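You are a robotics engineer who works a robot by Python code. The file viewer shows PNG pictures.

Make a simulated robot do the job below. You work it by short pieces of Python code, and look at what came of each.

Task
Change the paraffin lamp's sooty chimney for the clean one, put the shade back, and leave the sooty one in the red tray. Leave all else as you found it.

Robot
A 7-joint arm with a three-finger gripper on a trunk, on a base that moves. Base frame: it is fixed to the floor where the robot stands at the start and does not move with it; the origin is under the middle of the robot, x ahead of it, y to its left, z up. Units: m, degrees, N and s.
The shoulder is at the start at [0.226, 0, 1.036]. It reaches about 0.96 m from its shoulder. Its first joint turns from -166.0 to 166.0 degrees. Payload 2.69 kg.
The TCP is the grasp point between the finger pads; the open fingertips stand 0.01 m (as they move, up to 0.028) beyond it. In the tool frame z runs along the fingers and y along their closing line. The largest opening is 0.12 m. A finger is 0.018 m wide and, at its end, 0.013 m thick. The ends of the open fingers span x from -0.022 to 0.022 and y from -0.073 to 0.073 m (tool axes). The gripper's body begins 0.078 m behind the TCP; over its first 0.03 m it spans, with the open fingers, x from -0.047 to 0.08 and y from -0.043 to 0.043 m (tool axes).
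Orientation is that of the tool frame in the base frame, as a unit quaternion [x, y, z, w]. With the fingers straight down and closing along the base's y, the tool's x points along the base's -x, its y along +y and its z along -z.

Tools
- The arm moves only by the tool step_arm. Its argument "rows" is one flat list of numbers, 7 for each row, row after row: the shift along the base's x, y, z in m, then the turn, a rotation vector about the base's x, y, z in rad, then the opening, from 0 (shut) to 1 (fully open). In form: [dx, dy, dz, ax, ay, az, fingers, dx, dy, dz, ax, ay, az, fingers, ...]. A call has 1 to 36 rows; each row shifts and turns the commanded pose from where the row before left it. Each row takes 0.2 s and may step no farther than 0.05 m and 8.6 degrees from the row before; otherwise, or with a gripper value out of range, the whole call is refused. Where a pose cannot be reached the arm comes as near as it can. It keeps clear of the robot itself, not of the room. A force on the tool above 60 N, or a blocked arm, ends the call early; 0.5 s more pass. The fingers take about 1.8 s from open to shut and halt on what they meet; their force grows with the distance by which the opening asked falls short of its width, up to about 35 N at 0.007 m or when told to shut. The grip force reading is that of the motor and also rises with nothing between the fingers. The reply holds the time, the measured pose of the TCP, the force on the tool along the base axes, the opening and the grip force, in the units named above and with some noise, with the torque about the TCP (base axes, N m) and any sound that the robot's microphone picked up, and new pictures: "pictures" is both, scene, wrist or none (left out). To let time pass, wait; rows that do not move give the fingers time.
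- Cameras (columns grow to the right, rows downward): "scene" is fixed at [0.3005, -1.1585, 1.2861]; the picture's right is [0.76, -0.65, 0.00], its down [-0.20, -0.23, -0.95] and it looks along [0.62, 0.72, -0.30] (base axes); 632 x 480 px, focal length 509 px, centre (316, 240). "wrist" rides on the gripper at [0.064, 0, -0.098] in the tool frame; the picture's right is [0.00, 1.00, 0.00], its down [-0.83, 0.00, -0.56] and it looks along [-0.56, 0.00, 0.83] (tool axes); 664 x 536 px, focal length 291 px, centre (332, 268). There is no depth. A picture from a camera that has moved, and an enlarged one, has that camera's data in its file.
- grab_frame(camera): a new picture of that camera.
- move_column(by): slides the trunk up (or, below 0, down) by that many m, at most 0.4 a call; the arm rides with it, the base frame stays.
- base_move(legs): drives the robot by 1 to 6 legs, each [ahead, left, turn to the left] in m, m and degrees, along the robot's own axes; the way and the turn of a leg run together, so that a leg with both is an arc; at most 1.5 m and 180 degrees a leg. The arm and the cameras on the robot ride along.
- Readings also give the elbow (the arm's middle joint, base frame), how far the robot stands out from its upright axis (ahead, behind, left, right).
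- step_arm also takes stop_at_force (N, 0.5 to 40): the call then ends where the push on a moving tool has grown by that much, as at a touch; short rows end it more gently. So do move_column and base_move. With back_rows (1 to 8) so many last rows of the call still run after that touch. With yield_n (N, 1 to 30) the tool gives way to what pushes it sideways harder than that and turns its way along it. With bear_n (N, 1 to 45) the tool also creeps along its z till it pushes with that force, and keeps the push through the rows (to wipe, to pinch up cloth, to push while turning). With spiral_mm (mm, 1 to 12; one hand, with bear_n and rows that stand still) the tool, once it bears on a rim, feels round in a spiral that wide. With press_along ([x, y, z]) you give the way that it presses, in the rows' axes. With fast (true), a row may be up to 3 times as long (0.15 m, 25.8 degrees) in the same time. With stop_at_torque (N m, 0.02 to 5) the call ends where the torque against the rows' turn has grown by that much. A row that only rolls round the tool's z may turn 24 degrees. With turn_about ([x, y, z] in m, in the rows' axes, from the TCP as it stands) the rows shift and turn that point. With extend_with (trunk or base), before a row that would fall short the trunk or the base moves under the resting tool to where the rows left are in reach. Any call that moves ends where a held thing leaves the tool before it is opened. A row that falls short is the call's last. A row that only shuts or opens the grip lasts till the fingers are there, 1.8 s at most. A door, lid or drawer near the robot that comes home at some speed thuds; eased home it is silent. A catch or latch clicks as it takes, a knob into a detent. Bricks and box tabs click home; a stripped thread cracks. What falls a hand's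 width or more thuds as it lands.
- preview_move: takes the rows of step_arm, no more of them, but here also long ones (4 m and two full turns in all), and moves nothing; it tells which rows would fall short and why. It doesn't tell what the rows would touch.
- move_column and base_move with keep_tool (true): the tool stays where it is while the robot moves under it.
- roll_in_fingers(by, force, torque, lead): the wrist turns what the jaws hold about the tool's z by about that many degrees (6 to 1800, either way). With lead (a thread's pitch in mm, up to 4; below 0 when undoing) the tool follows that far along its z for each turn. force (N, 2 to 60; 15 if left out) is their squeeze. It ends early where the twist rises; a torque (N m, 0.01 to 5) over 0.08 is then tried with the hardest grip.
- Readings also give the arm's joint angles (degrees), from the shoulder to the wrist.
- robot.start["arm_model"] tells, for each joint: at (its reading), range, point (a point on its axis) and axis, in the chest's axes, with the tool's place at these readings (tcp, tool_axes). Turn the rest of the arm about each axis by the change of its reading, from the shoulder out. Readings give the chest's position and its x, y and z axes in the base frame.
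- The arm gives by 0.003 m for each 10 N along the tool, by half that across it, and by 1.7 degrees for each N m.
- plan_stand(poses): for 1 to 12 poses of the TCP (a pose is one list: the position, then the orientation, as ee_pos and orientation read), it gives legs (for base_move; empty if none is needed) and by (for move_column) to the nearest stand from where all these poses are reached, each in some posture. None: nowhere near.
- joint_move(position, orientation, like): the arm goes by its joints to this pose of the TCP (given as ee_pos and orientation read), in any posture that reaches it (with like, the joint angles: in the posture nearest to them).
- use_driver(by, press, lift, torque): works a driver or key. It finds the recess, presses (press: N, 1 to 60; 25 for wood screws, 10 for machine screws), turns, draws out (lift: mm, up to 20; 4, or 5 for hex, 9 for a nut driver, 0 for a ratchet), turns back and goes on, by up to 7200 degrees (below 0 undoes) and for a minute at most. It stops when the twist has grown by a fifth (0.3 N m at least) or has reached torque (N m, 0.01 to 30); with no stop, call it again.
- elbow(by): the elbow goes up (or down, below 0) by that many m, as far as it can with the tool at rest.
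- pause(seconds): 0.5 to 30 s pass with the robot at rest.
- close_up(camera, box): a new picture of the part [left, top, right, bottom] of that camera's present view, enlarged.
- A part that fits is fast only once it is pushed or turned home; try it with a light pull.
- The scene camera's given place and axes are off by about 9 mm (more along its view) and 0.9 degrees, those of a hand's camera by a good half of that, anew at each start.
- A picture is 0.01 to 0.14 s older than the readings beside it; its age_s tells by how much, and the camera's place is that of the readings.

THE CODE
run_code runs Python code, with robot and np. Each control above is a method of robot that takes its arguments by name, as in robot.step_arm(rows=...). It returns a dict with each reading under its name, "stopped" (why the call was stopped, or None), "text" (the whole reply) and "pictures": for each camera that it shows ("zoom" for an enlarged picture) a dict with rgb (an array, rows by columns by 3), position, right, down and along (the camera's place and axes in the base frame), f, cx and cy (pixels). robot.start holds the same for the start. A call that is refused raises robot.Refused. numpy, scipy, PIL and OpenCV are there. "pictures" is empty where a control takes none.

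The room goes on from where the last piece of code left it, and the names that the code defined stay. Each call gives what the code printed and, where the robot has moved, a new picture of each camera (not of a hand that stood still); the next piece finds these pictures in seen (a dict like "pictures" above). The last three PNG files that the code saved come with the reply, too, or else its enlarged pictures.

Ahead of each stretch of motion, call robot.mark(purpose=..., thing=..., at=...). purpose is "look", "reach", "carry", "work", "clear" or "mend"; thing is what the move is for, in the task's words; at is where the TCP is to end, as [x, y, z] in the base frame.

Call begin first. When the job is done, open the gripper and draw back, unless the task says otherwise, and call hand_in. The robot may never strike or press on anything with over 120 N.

Request:
begin()

```text
The code runs in /workdir/runs/start0.
time: 0.0
ee_pos: [0.6818, 0.3171, 1.1235]
orientation: [0.0, 1.0, 0.0, 0.0]
wrist_force: [0.1, -0.1, 0.2]
torque: [0.04, -0.04, -0.02]
grip_width: 0.1202
grip_force: 0.1
joint angles: [2.0, 114.7, -72.0, 66.1, 107.2, -115.2, 71.9]
elbow: [0.5493, 0.0225, 1.1967]
trunk travel left (down, up): [-0.613, 0.0]
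robot x, y, heading: [-0.0008, 0.0013, 0.2]
stands out: [0.729, 0.306, 0.399, 0.306]
chest position: [0.1257, -0.0002, 1.036]
chest axes: [[1.0, 0.0, 0.0], [0.0, 1.0, 0.0], [0.0, 0.0, 1.0]]
at 0 s; pictures: scene, wrist
```

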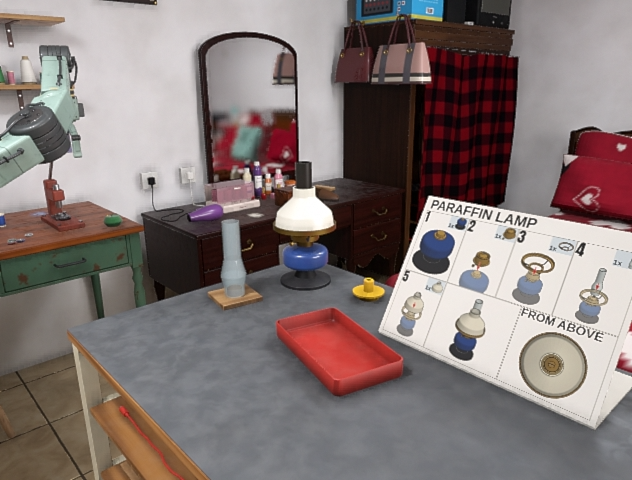

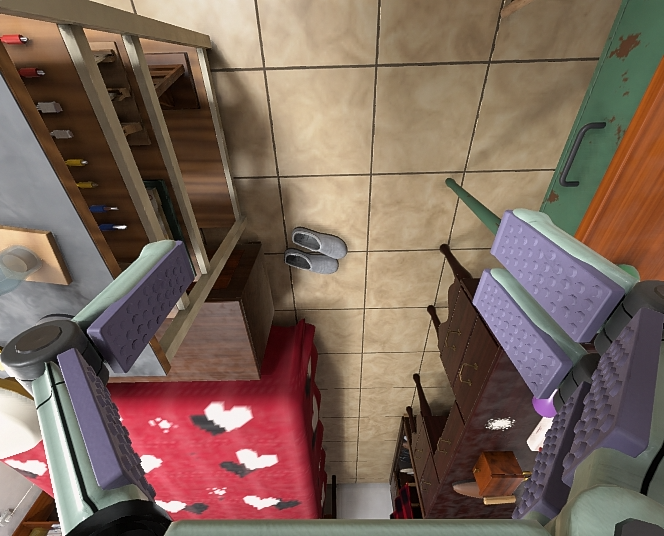

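```python
from PIL import Image
import json
print({k:v for k,v in robot.start.items() if k not in('pictures','text')})
for k,p in robot.start['pictures'].items(): print(k,{a:b for a,b in p.items() if a!='rgb'})
r=robot.close_up(camera='scene',box=[375,185,632,430])
r=robot.close_up(camera='scene',box=[250,150,360,300])
r=robot.close_up(camera='scene',box=[190,205,280,320])
```

```text
{'stopped': None, 'time': 0.0, 'ee_pos': [0.6818, 0.3171, 1.1235], 'orientation': [0.0, 1.0, 0.0, 0.0], 'wrist_force': [0.1, -0.1, 0.2], 'torque': [0.04, -0.04, -0.02], 'grip_width': 0.1202, 'grip_force': 0.1, 'joint angles': [2.0, 114.7, -72.0, 66.1, 107.2, -115.2, 71.9], 'elbow': [0.5493, 0.0225, 1.1967], 'trunk travel left (down, up)': [-0.613, 0.0], 'robot x, y, heading': [-0.0008, 0.0013, 0.2], 'stands out': [0.729, 0.306, 0.399, 0.306], 'chest position': [0.1257, -0.0002, 1.036], 'chest axes': [[1.0, 0.0, 0.0], [0.0, 1.0, 0.0], [0.0, 0.0, 1.0]], 'arm_model': {'at': [2.05, 114.7, -72.05, 66.07, 107.24, -115.16, 71.86], 'range': [[-164.0, 164.0], [-66.0, 124.0], [-147.0, 147.0], [2.0, 147.0], [-164.0, 164.0], [-115.0, 115.0], [-172.0, 172.0]], 'point': [[0.1, 0.0, 0.1], [0.1, 0.0, 0.0], [0.1981, -0.0035, 0.0451], [0.4235, 0.022, 0.1603], [0.4866, 0.1064, 0.2188], [0.5556, 0.3169, 0.3229], [0.5556, 0.3169, 0.2529]], 'axis': [[0.0, 0.0, -1.0], [-0.0358, -0.9994, 0.0], [0.9079, -0.0325, 0.4178], [-0.4083, -0.2938, 0.8643], [0.2817, 0.86, 0.4255], [0.9503, -0.3114, 0.0001], [0.0002, 0.0002, -1.0]], 'slides': [False, False, False, False, False, False, False], 'tcp': [0.5556, 0.3169, 0.0875], 'tool_axes': [[-1.0, 0.0, -0.0002], [0.0, 1.0, 0.0002], [0.0002, 0.0002, -1.0]]}}
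scene {'position': array([ 0.3005, -1.1585,  1.2861]), 'right': array([ 0.7562, -0.6543,  0.    ]), 'down': array([-0.1977, -0.2284, -0.9533]), 'along': array([ 0.6237,  0.7209, -0.3021]), 'f': 508.9, 'cx': 316.0, 'cy': 240.0, 'age_s': 0.089}
wrist {'position': array([0.6163, 0.3165, 1.2218]), 'right': array([-5.4e-03,  1.0e+00, -4.0e-04]), 'down': array([0.8315, 0.0047, 0.5555]), 'along': array([ 0.5555,  0.0027, -0.8315]), 'f': 291.4, 'cx': 332.0, 'cy': 268.0, 'age_s': 0.028}
at 0 s; pictures: 002_zoom.png, 003_zoom.png, 004_zoom.png
```

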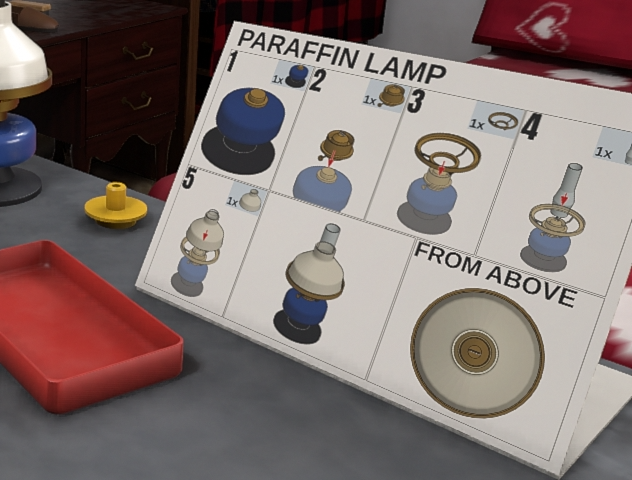

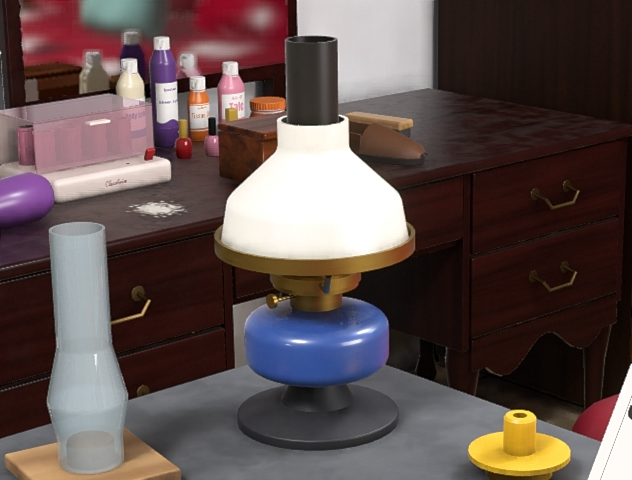

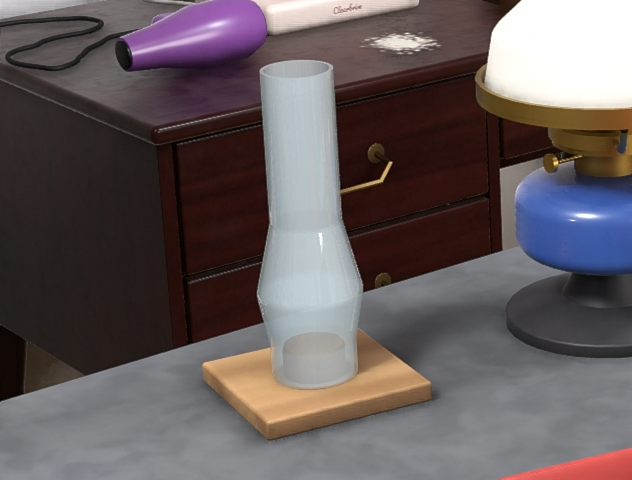

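```python
r=robot.close_up(camera='scene',box=[500,230,632,335])
r=robot.close_up(camera='scene',box=[385,270,515,370])
r=robot.close_up(camera='wrist',box=[0,180,200,480])
```

```text
at 0 s; pictures: 005_zoom.png, 006_zoom.png, 007_zoom.png
```

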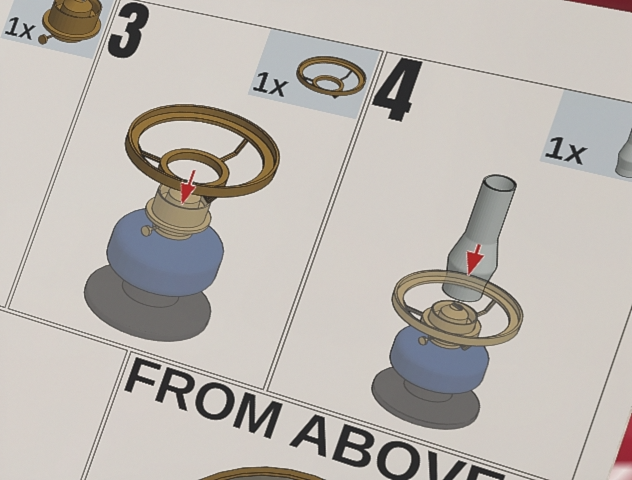

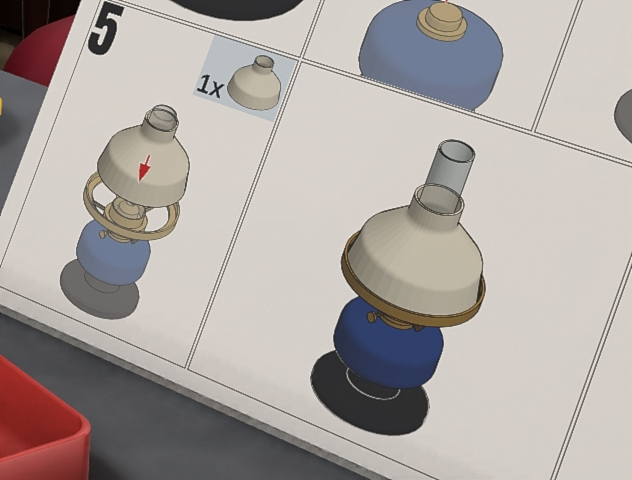

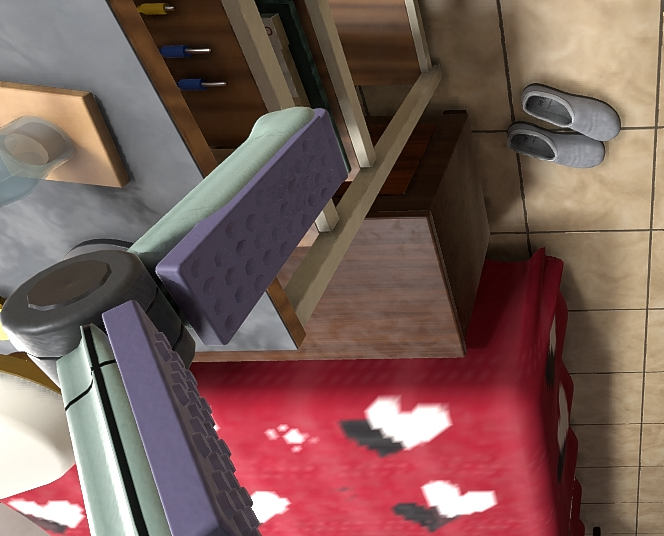

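```python
import cv2
from scipy.spatial.transform import Rotation as Rot, Slerp
def ray(p,u,v):
    d=np.array(p['along'])+np.array(p['right'])*(u-p['cx'])/p['f']+np.array(p['down'])*(v-p['cy'])/p['f']
    return np.array(p['position']),d/np.linalg.norm(d)
def onz(p,u,v,z):
    o,d=ray(p,u,v); return o+d*(z-o[2])/d[2]
def proj(p,X):
    d=np.array(X)-np.array(p['position']); z=d@np.array(p['along'])
    return np.stack([p['cx']+p['f']*(d@np.array(p['right']))/z,p['cy']+p['f']*(d@np.array(p['down']))/z],-1)
def tri(*rs):
    A=np.zeros((3,3));b=np.zeros(3)
    for o,d in rs:
        M=np.eye(3)-np.outer(d,d);A+=M;b+=M@o
    X=np.linalg.solve(A,b)
    return X,[np.linalg.norm(np.cross(X-o,d)) for o,d in rs]
np.set_printoptions(precision=4,suppress=True)
S0=robot.start['pictures']['scene'];W0=robot.start['pictures']['wrist']
def zoom(cam,box):
    p=robot.close_up(camera=cam,box=box)['pictures']['zoom'];print({a:p[a] for a in('f','cx','cy')});return p
zc=zoom('scene',[190,205,280,320])
zw=zoom('wrist',[0,200,130,305])
zl=zoom('scene',[250,150,360,300])
```

```text
{'f': 2124.3, 'cx': 654.1, 'cy': 146.1}
{'f': 1487.6, 'cx': 1694.8, 'cy': 347.1}
{'f': 1628.6, 'cx': 351.2, 'cy': 288.0}
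at 0 s; pictures: 008_zoom.png, 009_zoom.png, 010_zoom.png
```

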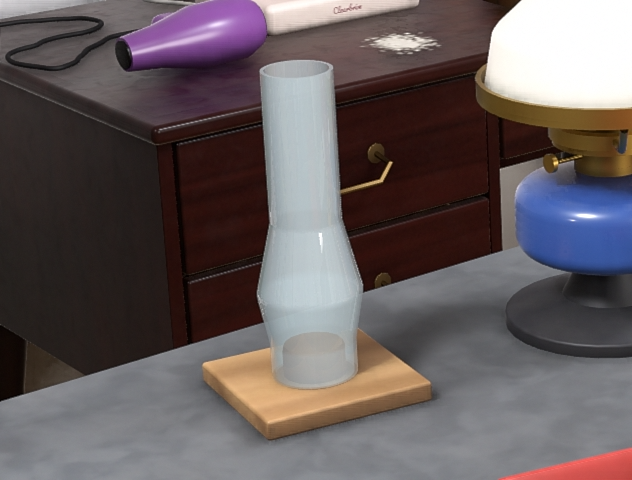

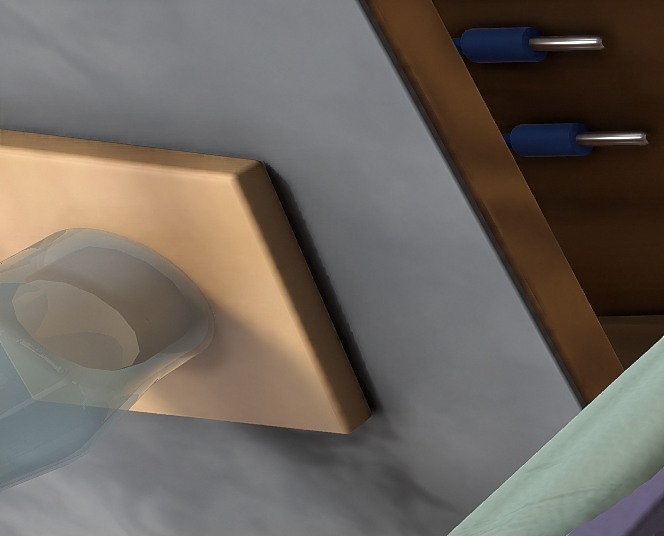

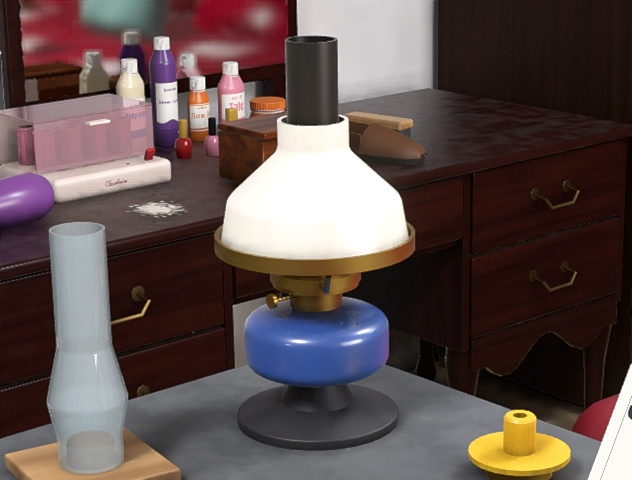

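```python
print(tri(ray(zc,203,364),ray(zw,237,173)))
print(tri(ray(zc,360,328),ray(zw,349,432)))
print('peg top',tri(ray(zc,314,346),ray(zw,76,324)))
print('table corner',tri(ray(S0,329,264),ray(W0,167,374)))
for zt in (0.74,0.75,0.76):
    print(zt)
    print(' board',[onz(zc,u,v,zt+0.012) for u,v in[(203,364),(360,328),(431,382),(268,422)]])
    print(' lamp',onz(zl,318,413,zt+0.005), 'yellow',onz(zl,519,470,zt))
    print(' tray',[onz(S0,u,v,zt+0.03) for u,v in[(276,321),(333,308),(404,359),(335,381)]])
    print(' table',[onz(S0,u,v,zt) for u,v in[(67,332),(329,264),(213,480),(394,289)]])
    print(' card',[onz(S0,u,v,zt) for u,v in[(379,332),(594,428),(632,385)]])
```

```text
(array([ 0.836 , -0.1445,  0.8005]), [np.float64(0.0016008122728793138), np.float64(0.0016008122728792319)])
(array([ 0.9355, -0.1574,  0.8013]), [np.float64(0.00041932756971308784), np.float64(0.00041932756971294283)])
peg top (array([ 0.8773, -0.2015,  0.8204]), [np.float64(0.0009790319267487582), np.float64(0.00097903192674877)])
table corner (array([ 1.2619, -0.1037,  0.755 ]), [np.float64(0.004039488824693982), np.float64(0.004039488824694039)])
0.74
 board [array([ 0.892 , -0.0414,  0.752 ]), array([ 0.9993, -0.0562,  0.752 ]), array([ 0.9843, -0.1579,  0.752 ]), array([ 0.8781, -0.1426,  0.752 ])]
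 lamp [ 1.1557 -0.1251  0.745 ] yellow [ 1.2086 -0.3193  0.74  ]
 tray [array([ 0.9064, -0.3215,  0.77  ]), array([ 1.0486, -0.3551,  0.77  ]), array([ 0.9967, -0.6136,  0.77  ]), array([ 0.8448, -0.5814,  0.77  ])]
 table [array([ 0.5514, -0.0077,  0.74  ]), array([ 1.2976, -0.0674,  0.74  ]), array([ 0.5747, -0.6168,  0.74  ]), array([ 1.2995, -0.3286,  0.74  ])]
 card [array([ 1.085 , -0.4695,  0.74  ]), array([ 1.1049, -0.9255,  0.74  ]), array([ 1.2875, -0.921 ,  0.74  ])]
0.75
 board [array([ 0.8809, -0.0623,  0.762 ]), array([ 0.9862, -0.0769,  0.762 ]), array([ 0.9715, -0.1767,  0.762 ]), array([ 0.8673, -0.1616,  0.762 ])]
 lamp [ 1.1399 -0.1442  0.755 ] yellow [ 1.192  -0.3347  0.75  ]
 tray [array([ 0.8947, -0.3378,  0.78  ]), array([ 1.0341, -0.3707,  0.78  ]), array([ 0.9832, -0.6241,  0.78  ]), array([ 0.8342, -0.5926,  0.78  ])]
 table [array([ 0.5468, -0.0288,  0.75  ]), array([ 1.2794, -0.0874,  0.75  ]), array([ 0.5697, -0.6267,  0.75  ]), array([ 1.2812, -0.3437,  0.75  ])]
 card [array([ 1.0707, -0.4821,  0.75  ]), array([ 1.0902, -0.9298,  0.75  ]), array([ 1.2694, -0.9253,  0.75  ])]
0.76
 board [array([ 0.8698, -0.0832,  0.772 ]), array([ 0.9732, -0.0975,  0.772 ]), array([ 0.9587, -0.1954,  0.772 ]), array([ 0.8564, -0.1806,  0.772 ])]
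 lamp [ 1.1241 -0.1633  0.765 ] yellow [ 1.1754 -0.35    0.76  ]
 tray [array([ 0.8829, -0.354 ,  0.79  ]), array([ 1.0196, -0.3863,  0.79  ]), array([ 0.9697, -0.6347,  0.79  ]), array([ 0.8237, -0.6037,  0.79  ])]
 table [array([ 0.5422, -0.0499,  0.76  ]), array([ 1.2611, -0.1074,  0.76  ]), array([ 0.5646, -0.6366,  0.76  ]), array([ 1.2629, -0.3589,  0.76  ])]
 card [array([ 1.0563, -0.4947,  0.76  ]), array([ 1.0755, -0.9341,  0.76  ]), array([ 1.2514, -0.9297,  0.76  ])]
at 0 s; pictures: none, as the robot has not moved
```

```python
zt=0.789
print(' board',[onz(zc,u,v,zt+0.012) for u,v in[(203,364),(360,328),(431,382),(268,422)]])
print(' lamp',onz(zl,318,412,zt+0.007), 'yellow',onz(zl,519,470,zt))
print(' tray',[onz(S0,u,v,zt+0.03) for u,v in[(276,321),(333,308),(404,359),(335,381)]])
print(' table',[onz(S0,u,v,zt) for u,v in[(67,332),(329,264),(213,480),(394,289)]], onz(W0,163,374,zt))
print(' card',[onz(S0,u,v,zt) for u,v in[(379,332),(594,428),(632,385)]])
def prof(p,c,uL,uR,v):
    o,d=ray(p,(uL+uR)/2,v); t=((c[:2]-o[:2])@d[:2])/(d[:2]@d[:2]); X=o+d*t
    z=(X-o)@p['along']; return X,(uR-uL)*z/p['f']
L=onz(zl,318,412,zt+0.007)
for n,a in dict(chimtop=(285,337,39),neck=(276,348,119),neckbot=(276,349,146),shoulder=(227,402,200),ringtop=(214,415,236),ringbot=(214,415,248),gallery=(271,360,277),font=(245,389,340),foot=(237,399,412)).items(): print(n,prof(zl,L,*a))
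C=onz(zc,315,372,zt+0.012);print(C)
for n,a in dict(top=(260,333,69),neck=(269,342,220),bulge=(257,363,293),low=(271,358,335),bot=(273,358,372),peg=(283,345,345)).items(): print(n,prof(zc,C,*a))
```

```text
board [array([ 0.8377, -0.1438,  0.801 ]), array([ 0.9352, -0.1574,  0.801 ]), array([ 0.9216, -0.2497,  0.801 ]), array([ 0.8251, -0.2358,  0.801 ])]
 lamp [ 1.0765 -0.2208  0.796 ] yellow [ 1.1271 -0.3946  0.789 ]
 tray [array([ 0.8489, -0.401 ,  0.819 ]), array([ 0.9776, -0.4314,  0.819 ]), array([ 0.9306, -0.6653,  0.819 ]), array([ 0.7931, -0.6362,  0.819 ])]
 table [array([ 0.5289, -0.111 ,  0.789 ]), array([ 1.2082, -0.1653,  0.789 ]), array([ 0.5501, -0.6654,  0.789 ]), array([ 1.2099, -0.403 ,  0.789 ])] [ 1.2086 -0.0794  0.789 ]
 card [array([ 1.0146, -0.5313,  0.789 ]), array([ 1.0327, -0.9465,  0.789 ]), array([ 1.1989, -0.9423,  0.789 ])]
chimtop (array([ 1.0739, -0.2187,  1.0958]), np.float64(0.0388693107555272))
neck (array([ 1.0741, -0.2189,  1.035 ]), np.float64(0.05463059495234053))
neckbot (array([ 1.0743, -0.219 ,  1.0141]), np.float64(0.05567283375322978))
shoulder (array([ 1.0752, -0.2198,  0.9716]), np.float64(0.13484462866303773))
ringtop (array([ 1.0751, -0.2197,  0.9428]), np.float64(0.15595220793937878))
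ringbot (array([ 1.075 , -0.2196,  0.9331]), np.float64(0.15631336053174388))
gallery (array([ 1.0755, -0.22  ,  0.9095]), np.float64(0.06960400938240076))
font (array([ 1.0762, -0.2206,  0.8573]), np.float64(0.11401432944789817))
foot (array([ 1.0765, -0.2208,  0.796 ]), np.float64(0.13010868344301313))
[ 0.88   -0.1954  0.801 ]
top (array([ 0.8788, -0.1947,  0.9789]), np.float64(0.03946031648892799))
neck (array([ 0.8793, -0.195 ,  0.8923]), np.float64(0.04036268783958073))
bulge (array([ 0.8796, -0.1951,  0.849 ]), np.float64(0.05926475697333636))
low (array([ 0.8807, -0.1958,  0.8235]), np.float64(0.04896503348871808))
bot (array([ 0.8802, -0.1955,  0.801 ]), np.float64(0.04810885003454692))
peg (array([ 0.8802, -0.1955,  0.8175]), np.float64(0.03494522997371397))
at 0 s; pictures: none, as the robot has not moved
```

```python
from scipy.optimize import least_squares
AM=robot.start['arm_model']
q0=np.array(AM['at']);RG=np.array(AM['range']);PT=np.array(AM['point']);AX=np.array(AM['axis']);AX/=np.linalg.norm(AX,axis=1)[:,None]
def fk(q,pts=False):
    R=np.eye(3);t=np.zeros(3);P=[]
    for i in range(7):
        P.append(R@PT[i]+t)
        Ri=Rot.from_rotvec(AX[i]*np.radians(q[i]-q0[i])).as_matrix()
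        t=t+R@(PT[i]-Ri@PT[i]);R=R@Ri
    out=(R@np.array(AM['tcp'])+t,R@np.array(AM['tool_axes']).T)
    return out+(np.array(P),) if pts else out
def ori(yaw,tilt,top=True):
    a,b=np.radians([yaw,tilt])
    z=np.array([np.sin(b)*np.cos(a),np.sin(b)*np.sin(a),-np.cos(b)])
    x=np.array([np.cos(b)*np.cos(a),np.cos(b)*np.sin(a),np.sin(b)])*(1 if top else -1)
    return Rot.from_matrix(np.stack([x,np.cross(z,x),z],1))
for top in (True,False):
  for tilt in (0,15,20,25,30,35,45,60):
    o=ori(-20,tilt,top).as_quat().tolist();o2=ori(-40,tilt,top).as_quat().tolist()
    poses=[[1.07,-0.22,1.04]+o,[1.07,-0.22,1.225]+o,[0.88,-0.195,0.965]+o,[0.89,-0.53,0.96]+o2,[0.70,-0.36,0.89]+o2]
    try:
        r=robot.plan_stand(poses=poses);print(top,tilt,r['text'])
    except Exception as e: print(top,tilt,e)
# pads in the tool frame
def toolcam(p,r):
    R=Rot.from_quat(r['orientation']).as_matrix();q=dict(p)
    q['position']=R.T@(p['position']-np.array(r['ee_pos']))
    for k in('right','down','along'):q[k]=R.T@p[k]
    return q
T0=toolcam(W0,robot.start);print({a:b for a,b in T0.items() if a!='rgb'})
def ony(p,u,v,y):
    o,d=ray(p,u,v);return o+d*(y-o[1])/d[1]
for u,v in[(181,241),(194,276),(112,374),(90,332)]:print(ony(T0,u,v,-0.06))
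for u,v in[(505,211),(491,252),(588,345),(621,290),(485,271),(473,303),(543,402),(567,364)]:print(ony(T0,u,v,0.06))
z=zoom('scene',[0,30,140,200])
```

```text
True 0 legs: None
by: None
True 15 legs: [[0.675, 0.3, 0.0], [0.0, 0.0, -60.0]]
by: 0.0
True 20 legs: [[0.6, 0.3, 0.0], [0.0, 0.0, -60.0]]
by: 0.0
True 25 legs: [[0.375, 0.225, 0.0], [0.0, 0.0, -30.0]]
by: 0.0
True 30 legs: [[0.225, 0.075, 0.0], [0.0, 0.0, -15.0]]
by: 0.0
True 35 legs: [[0.225, 0.075, 0.0], [0.0, 0.0, -15.0]]
by: 0.0
True 45 legs: [[0.225, 0.075, 0.0], [0.0, 0.0, -15.0]]
by: 0.0
True 60 legs: [[0.225, 0.075, 0.0]]
by: 0.0
False 0 legs: None
by: None
False 15 legs: [[0.675, 0.3, 0.0], [0.0, 0.0, -60.0]]
by: 0.0
False 20 legs: [[0.6, 0.3, 0.0], [0.0, 0.0, -60.0]]
by: 0.0
False 25 legs: [[0.375, 0.225, 0.0], [0.0, 0.0, -30.0]]
by: 0.0
False 30 legs: [[0.225, 0.075, 0.0], [0.0, 0.0, -15.0]]
by: 0.0
False 35 legs: [[0.225, 0.075, 0.0], [0.0, 0.0, -15.0]]
by: 0.0
False 45 legs: [[0.225, 0.075, 0.0], [0.0, 0.0, -15.0]]
by: 0.0
False 60 legs: [[0.225, 0.075, 0.0]]
by: 0.0
{'position': array([ 0.0655, -0.0006, -0.0983]), 'right': array([0.0054, 1.    , 0.0004]), 'down': array([-0.8315,  0.0047, -0.5555]), 'along': array([-0.5555,  0.0027,  0.8315]), 'f': 291.4, 'cx': 332.0, 'cy': 268.0, 'age_s': 0.028}
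[ 0.0101 -0.06    0.0033]
[-0.0078 -0.06    0.0047]
[-0.0027 -0.06   -0.0485]
[ 0.0121 -0.06   -0.0473]
[ 0.0258  0.06   -0.0026]
[ 0.0095  0.06   -0.003 ]
[ 0.0126  0.06   -0.0513]
[ 0.0282  0.06   -0.0502]
[ 0.0011  0.06   -0.0035]
[-0.0157  0.06   -0.0031]
[-0.0121  0.06   -0.0504]
[ 0.0038  0.06   -0.0498]
{'f': 1437.0, 'cx': 892.2, 'cy': 592.9}
at 0 s; pictures: scene, wrist, 027_zoom.png
```

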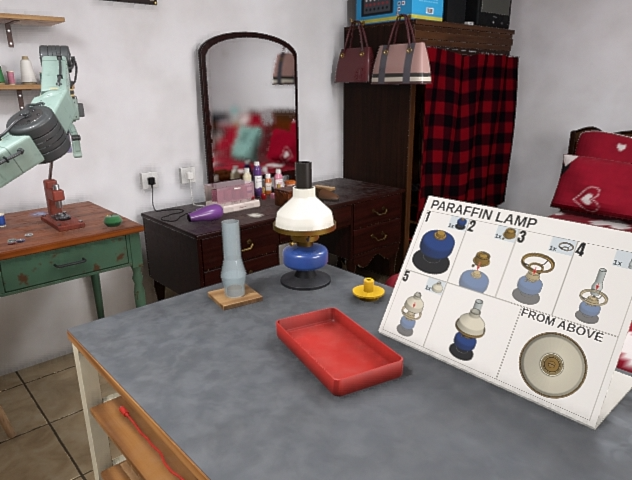

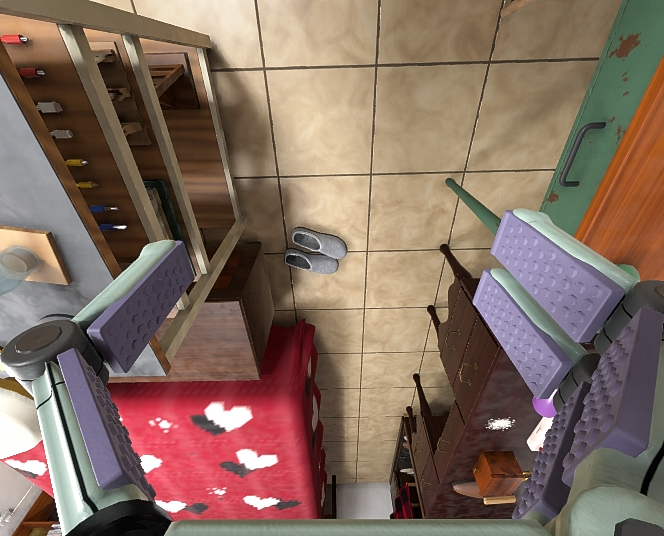

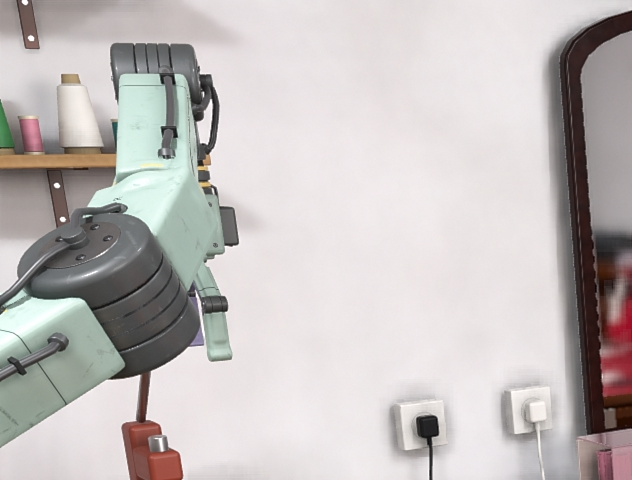

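```python
print('leg foot',onz(W0,209,36,0),onz(W0,211,48,0),'far leg',onz(W0,245,220,0))
print('edge',onz(W0,0,75,zt),onz(W0,112,278,zt))
print('green leg',onz(W0,449,182,0),'other',onz(W0,505,12,0))
def ik(pos,R,base,qi):
    Rb=Rot.from_euler('z',base[2],degrees=True).as_matrix();c=np.array([base[0],base[1],1.036])+Rb@[0.1265,0,0]
    p=Rb.T@(np.array(pos)-c);Rm=Rb.T@R.as_matrix()
    def f(q):
        a,b=fk(q);return np.r_[(a-p)*1000,Rot.from_matrix(b@Rm.T).as_rotvec()*300,(q-qi)*0.01]
    s=least_squares(f,np.clip(qi,RG[:,0]+1.1,RG[:,1]-1.1),bounds=(RG[:,0]+1,RG[:,1]-1))
    return s.x,np.abs(s.fun[:6]).max(),Rb@fk(s.x,True)[2][3]+c
for tilt in(25,30):
  q=q0.copy()
  for pos,yaw in[([1.0,-0.2,1.16],-18),([1.067,-0.218,1.04],-18),([1.067,-0.218,1.225],-18),([0.70,-0.50,1.1],-55),([0.70,-0.50,0.89],-55),([1.075,-0.22,1.06],-18),([0.89,-0.52,0.94],-45),([0.88,-0.195,0.945],-18)]:
    q,e,el=ik(pos,ori(yaw,tilt,False),(0.215,0.065,-18),q);print(tilt,pos,q.round(0),round(e,2),el)
```

```text
leg foot [ 0.5163 -0.0894  0.    ] [ 0.5479 -0.09    0.    ] far leg [ 1.1725 -0.0762  0.    ]
edge [ 0.6202 -0.0949  0.789 ] [ 0.9297 -0.0843  0.789 ]
green leg [0.9942 0.8108 0.    ] other [0.4513 0.8648 0.    ]
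25 [1.0, -0.2, 1.16] [  43.  112.  -62.   78.   90. -101.   38.] 0.0 [ 0.6173 -0.2774  1.1833]
25 [1.067, -0.218, 1.04] [ 39. 102. -71.  76.  82. -91.  37.] 0.0 [ 0.6487 -0.2804  1.1216]
25 [1.067, -0.218, 1.225] [  24.  120.  -68.   41.   85. -102.   20.] 0.0 [ 0.68   -0.1857  1.2255]
25 [0.7, -0.5, 1.1] [  88.   96.  -53.   94.   81. -108.   40.] 0.0 [ 0.361  -0.3549  1.096 ]
25 [0.7, -0.5, 0.89] [ 96.  77. -70. 110.  66. -95.  43.] 0.0 [ 0.3168 -0.3414  0.9672]
25 [1.075, -0.22, 1.06] [ 35. 100. -65.  71.  76. -96.  34.] 0.0 [ 0.6666 -0.2683  1.1117]
25 [0.89, -0.52, 0.94] [ 68.  87. -68.  78.  68. -90.  33.] 0.0 [ 0.4906 -0.3616  1.0316]
25 [0.88, -0.195, 0.945] [ 64.  86. -68. 123.  78. -97.  54.] 0.0 [ 0.5105 -0.3575  1.0245]
30 [1.0, -0.2, 1.16] [ 45. 110. -61.  83.  87. -98.  41.] 0.0 [ 0.6064 -0.2889  1.1747]
30 [1.067, -0.218, 1.04] [ 42. 100. -70.  82.  78. -88.  40.] 0.0 [ 0.6367 -0.2921  1.1125]
30 [1.067, -0.218, 1.225] [ 30. 118. -65.  52.  84. -99.  25.] 0.0 [ 0.6648 -0.214   1.2155]
30 [0.7, -0.5, 1.1] [  90.   94.  -52.   99.   78. -105.   41.] 0.0 [ 0.3489 -0.354   1.085 ]
30 [0.7, -0.5, 0.89] [ 98.  75. -71. 114.  61. -92.  44.] 0.0 [ 0.3055 -0.3348  0.9555]
30 [1.075, -0.22, 1.06] [ 38.  98. -65.  77.  73. -93.  37.] 0.0 [ 0.6546 -0.2811  1.1021]
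30 [0.89, -0.52, 0.94] [ 70.  85. -69.  84.  65. -87.  36.] 0.0 [ 0.4748 -0.3636  1.0203]
30 [0.88, -0.195, 0.945] [ 66.  85. -68. 126.  73. -95.  55.] 0.0 [ 0.4986 -0.3596  1.0155]
at 0 s; pictures: none, as the robot has not moved
```

```python
LOG=[('start',robot.start,W0,S0)]
a=np.radians(10);leg=(np.array([[np.cos(a),-np.sin(a)],[np.sin(a),np.cos(a)]])@[0.205,0.06]/0.995).tolist()+[-20]
robot.mark(purpose='reach',thing='shade',at=[0.954,0.125,1.1235])
r=robot.base_move(legs=[leg]);print(r['text'])
w=robot.grab_frame(camera='wrist');print(w.keys())
LOG.append(('stand',r,w['pictures']['wrist'],r['pictures']['scene']));last=r
```

```text
time: 2.0
ee_pos: [0.9504, 0.1344, 1.124]
orientation: [0.169, 0.986, 0.0, 0.0]
wrist_force: [0.5, 1.6, 0.1]
torque: [-0.01, 0.03, 0.01]
grip_width: 0.1202
grip_force: 0.1
joint angles: [2.1, 114.7, -72.0, 66.1, 107.2, -115.2, 71.9]
elbow: [0.7274, -0.102, 1.1963]
trunk travel left (down, up): [-0.613, 0.0]
robot x, y, heading: [0.2071, 0.0635, -19.3]
stands out: [0.729, 0.306, 0.399, 0.306]
chest position: [0.3222, 0.0208, 1.0365]
chest axes: [[0.9433, -0.332, -0.0002], [0.332, 0.9433, 0.0], [0.0002, -0.0001, 1.0]]
dict_keys(['stopped', 'text', 'taken', 'pictures'])
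at 2 s; pictures: scene, wrist
```

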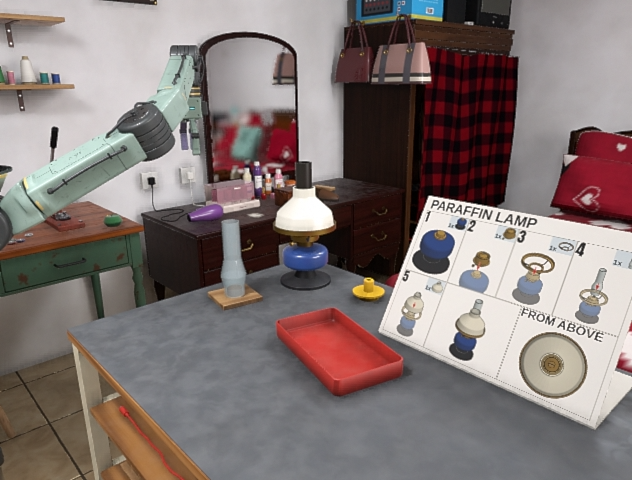

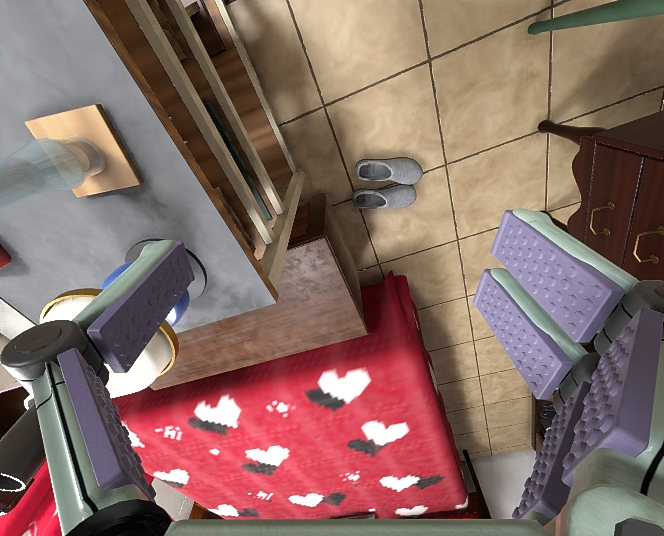

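```python
W1=LOG[1][2]
zw1=zoom('wrist',[0,90,160,219])
zw1b=zoom('wrist',[0,230,330,496])
zs1=zoom('scene',[140,80,245,160])
for a,b in[((203,364),(97,104)),((360,328),(139,184)),((431,382),(76,197)),((268,422),(25,122))]: print(tri(ray(zc,*a),ray(W1,*b)))
print(proj(W1,[1.074,-0.219,1.096]),proj(W1,[1.074,-0.219,0.796]))
```

```text
{'f': 1209.4, 'cx': 1377.8, 'cy': 739.0}
{'f': 586.4, 'cx': 668.0, 'cy': 76.8}
{'f': 3053.7, 'cx': 1057.0, 'cy': 960.0}
(array([ 0.8314, -0.1397,  0.7995]), [np.float64(0.007588897245438095), np.float64(0.007588897245438266)])
(array([ 0.9303, -0.1572,  0.8002]), [np.float64(0.004548869238966374), np.float64(0.004548869238966587)])
(array([ 0.914 , -0.2557,  0.8036]), [np.float64(0.0031905554656353917), np.float64(0.0031905554656355465)])
(array([ 0.816 , -0.2401,  0.8033]), [np.float64(0.005950936303048965), np.float64(0.005950936303048964)])
[ 12.792 458.276] [166.5743 272.8734]
at 2 s; pictures: 032_zoom.png, 033_zoom.png, 034_zoom.png
```

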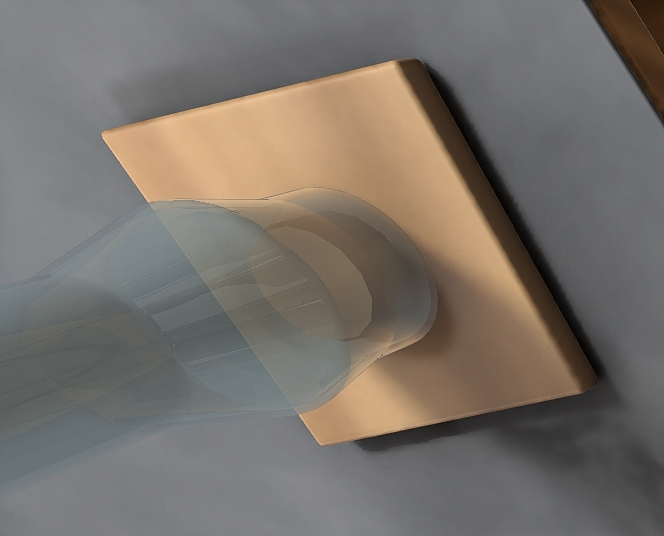

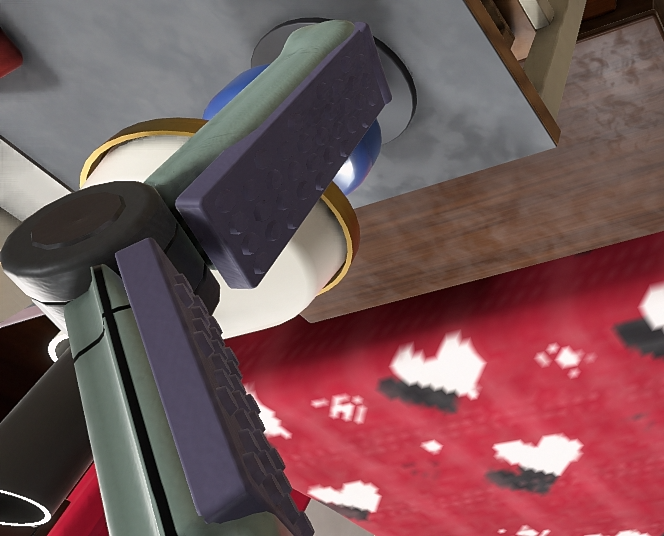

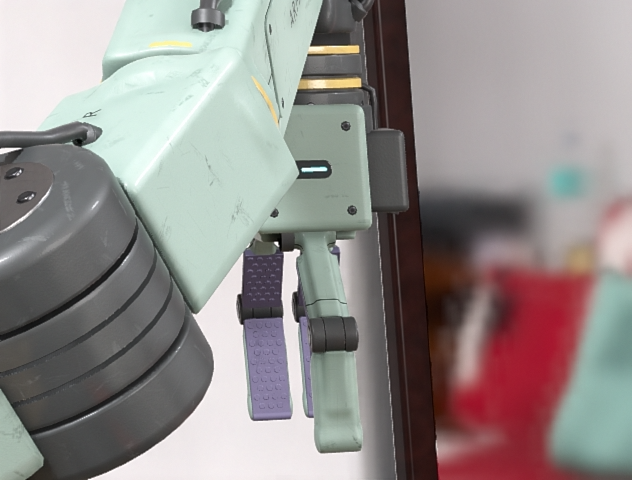

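```python
from scipy.interpolate import CubicSpline
def cur(): return np.array(last['ee_pos']),Rot.from_quat(last['orientation'])
def path_rows(pts,R1=None,g=1.0,step=0.035,blend=0.04,p0=None,R0=None,g0=None,rot_span=(0,1),g_span=(0,1),nmin=2):
    p,R=cur()
    if p0 is not None:p=np.array(p0)
    if R0 is not None:R=R0
    if R1 is None:R1=R
    P=[p]+[np.array(x,float) for x in pts];D=[P[0]]
    bl=blend if np.ndim(blend) else [blend]*len(P)
    for i in range(1,len(P)-1):
        a,b=P[i-1]-P[i],P[i+1]-P[i];la,lb=np.linalg.norm(a),np.linalg.norm(b)
        A=P[i]+a/la*min(bl[i-1],la/2);B=P[i]+b/lb*min(bl[i-1],lb/2)
        for t in np.linspace(0,1,15):D.append((1-t)**2*A+2*t*(1-t)*P[i]+t*t*B)
    D.append(P[-1]);D=np.array(D);s=np.r_[0,np.cumsum(np.linalg.norm(np.diff(D,axis=0),axis=1)+1e-9)]
    rv=(R1*R.inv()).as_rotvec()
    n=nmin
    while True:
        w=np.minimum(1,np.minimum(np.arange(1,n+1),np.arange(n,0,-1))/3.);u=np.r_[0,np.cumsum(w)]/w.sum()
        ur=np.clip((u-rot_span[0])/(rot_span[1]-rot_span[0]),0,1)
        if np.diff(u).max()*s[-1]<=step and np.diff(ur).max()*np.degrees(np.linalg.norm(rv))<=7:break
        n+=1
    X=np.stack([np.interp(u*s[-1],s,D[:,k]) for k in range(3)],1)
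    G=np.full(n,g) if g0 is None else g0+(g-g0)*np.clip((u[1:]-g_span[0])/(g_span[1]-g_span[0]),0,1)
    return np.c_[np.diff(X,axis=0),np.outer(np.diff(ur),rv),G]
def brief(r):
    print({k:r.get(k) for k in('stopped','time','ee_pos','orientation','wrist_force','torque','grip_width','grip_force','joint angles','elbow','trunk travel left (down, up)')})
    ex={k:v for k,v in r.items() if k not in robot.start and k!='pictures'}
    if ex:print(ex)
def run(rows,name='',**kw):
    global last
    r=robot.step_arm(rows=np.asarray(rows).ravel().tolist(),pictures='none',**kw);last=r;brief(r)
    w=robot.grab_frame(camera='wrist')['pictures']['wrist'];s=robot.grab_frame(camera='scene')['pictures']['scene']
    LOG.append((name,r,w,s));return r
def pv(rows): print(robot.preview_move(rows=np.asarray(rows).ravel().tolist())['text'])
RL=ori(-18,27,False)
tgt=[0.985,-0.190,1.12]
rows=path_rows([tgt],RL,step=0.04);print(len(rows));pv(rows)
pv(path_rows([tgt,[1.068,-0.217,1.04],[1.068,-0.217,1.225]],RL,step=0.045,blend=0.001,rot_span=(0,0.5)))
```

```text
11
every row is in reach
every row is in reach
at 2 s; pictures: scene, wrist
```

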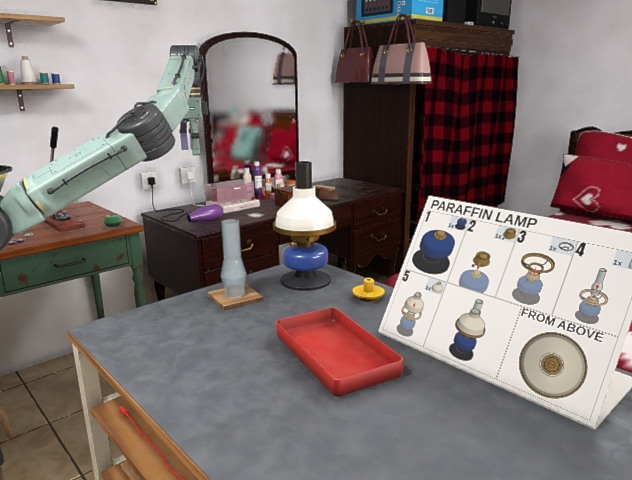

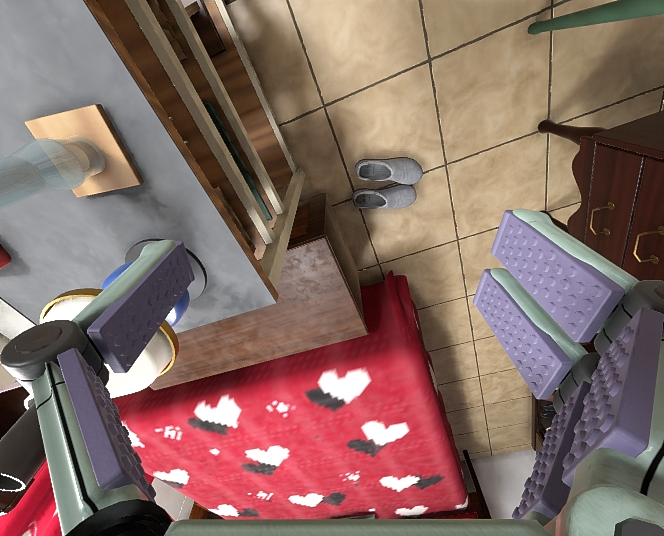

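```python
robot.mark(purpose='reach',thing='shade',at=tgt)
r=run(rows,'pre')
zs2=zoom('scene',[220,100,352,200])
zw2=zoom('wrist',[190,50,480,284])
```

```text
{'stopped': None, 'time': 4.6, 'ee_pos': [0.9866, -0.1895, 1.1208], 'orientation': [0.152, 0.961, -0.034, 0.229], 'wrist_force': [-0.9, 1.2, 0.1], 'torque': [0.02, 0.03, 0.02], 'grip_width': 0.1202, 'grip_force': 0.0, 'joint angles': [43.3, 107.4, -63.0, 86.7, 87.3, -98.2, 44.2], 'elbow': [0.602, -0.2998, 1.1589], 'trunk travel left (down, up)': [-0.613, 0.0]}
{"joints allow a turn about the tool's z of": [130.0, -210.0]}
{'f': 2436.8, 'cx': 459.6, 'cy': 670.9}
{'f': 667.2, 'cx': 325.1, 'cy': 499.3}
at 5 s; pictures: scene, wrist, 041_zoom.png, 042_zoom.png
```

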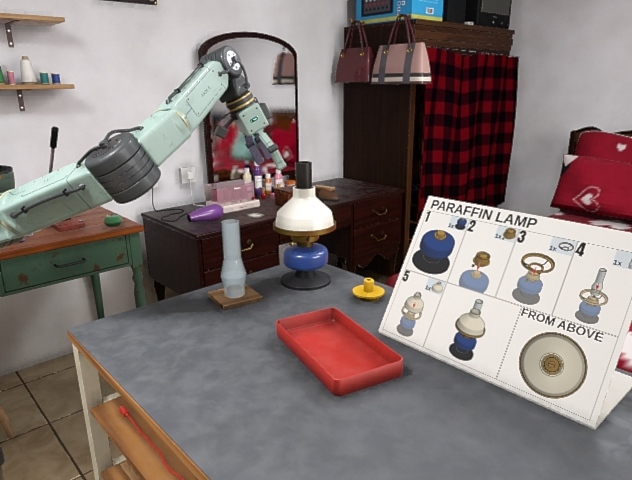

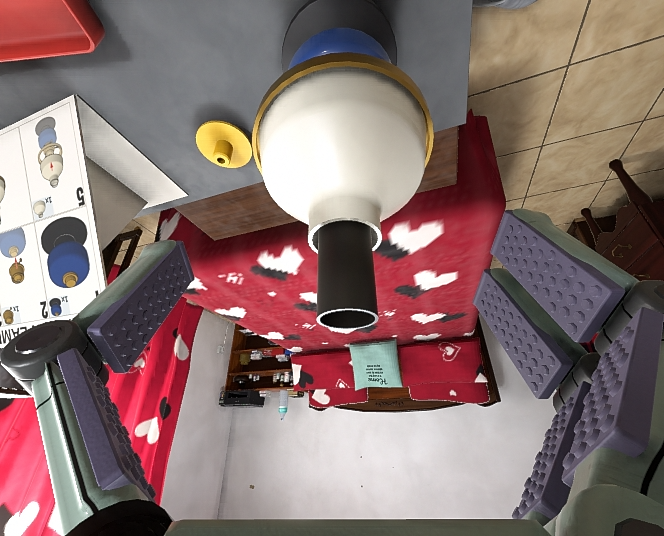

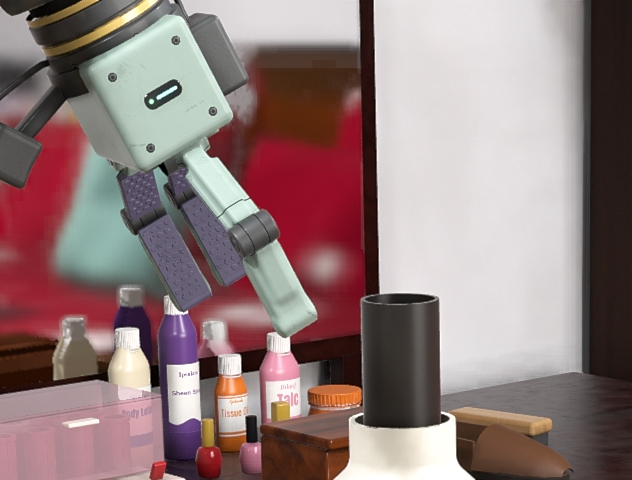

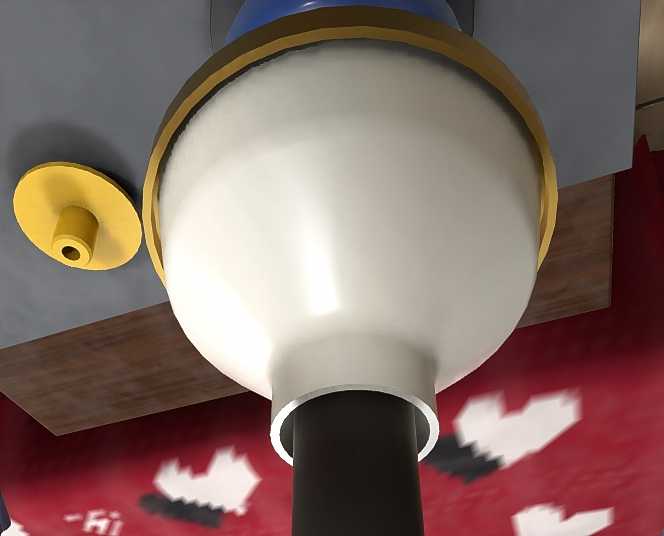

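```python
zpa=zoom('wrist',[60,230,250,383])
zpb=zoom('wrist',[420,200,664,410])
zw2b=zoom('wrist',[260,195,440,340])
```

```text
{'f': 1018.4, 'cx': 950.6, 'cy': 133.5}
{'f': 743.8, 'cx': -183.4, 'cy': 173.6}
{'f': 1075.0, 'cx': 265.6, 'cy': 269.8}
at 5 s; pictures: 044_zoom.png, 045_zoom.png, 046_zoom.png
```

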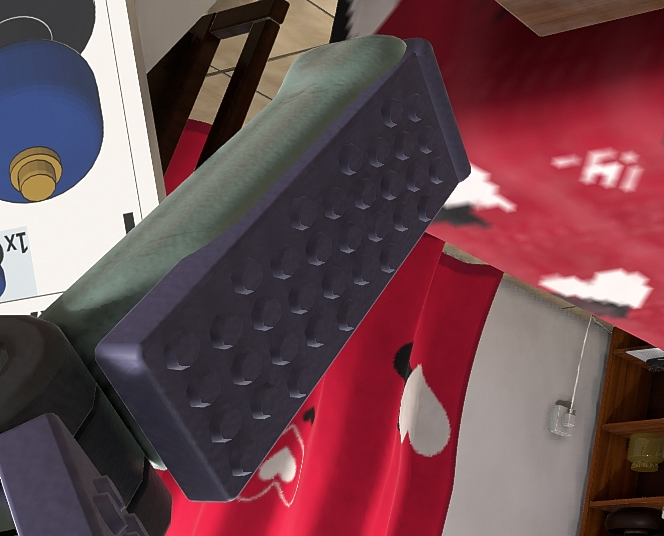

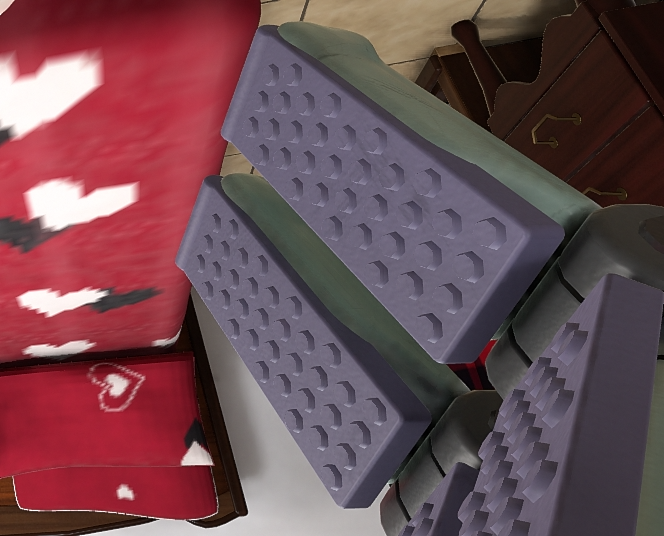

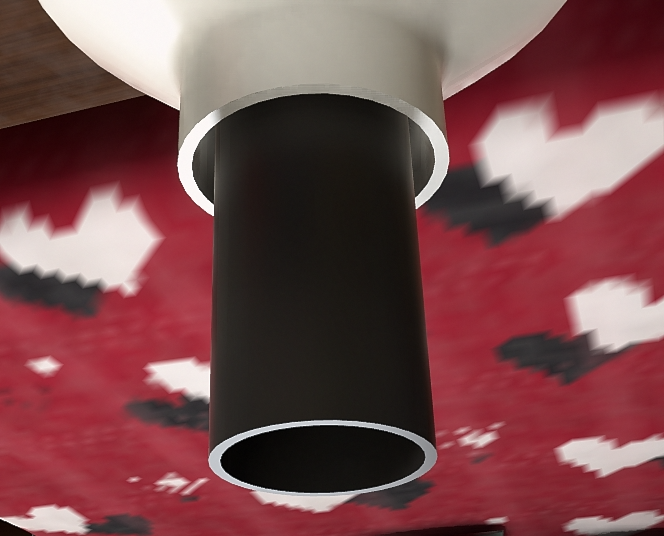

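```python
def RT(r): return Rot.from_quat(r['orientation']).as_matrix(),np.array(r['ee_pos'])
CN=np.array([[0,1,0],[-0.8305,0,-0.557],[-0.557,0,0.8305]]).T  # nominal cam axes in tool
for n,r_,w,s in LOG:
    t=toolcam(w,r_);print(n,t['position'],t['along'],t['right'])
def fixw(p,c):
    M=np.stack([p['right'],p['down'],p['along']],1);M2=M@Rot.from_rotvec(c[3:6]).as_matrix()
    q=dict(p);q['position']=p['position']+M@c[:3];q['right'],q['down'],q['along']=M2.T;return q
for p in(zw2,zpa,zpb,zw2b):print(p['position'],p['along'],p['right'])
```

```text
start [ 0.0655 -0.0006 -0.0983] [-0.5555  0.0027  0.8315] [0.0054 1.     0.0004]
stand [ 0.0621  0.0012 -0.0976] [-0.5558  0.0016  0.8313] [0.0039 1.     0.0007]
pre [ 0.0648 -0.0005 -0.0981] [-0.5567 -0.0003  0.8307] [0.002  1.     0.0018]
[ 0.8893 -0.1588  1.1792] [ 0.8295 -0.2663 -0.4909] [0.3067 0.9518 0.0018]
[ 0.8893 -0.1588  1.1792] [ 0.8295 -0.2663 -0.4909] [0.3067 0.9518 0.0018]
[ 0.8893 -0.1588  1.1792] [ 0.8295 -0.2663 -0.4909] [0.3067 0.9518 0.0018]
[ 0.8893 -0.1588  1.1792] [ 0.8295 -0.2663 -0.4909] [0.3067 0.9518 0.0018]
at 5 s; pictures: none, as the robot has not moved
```

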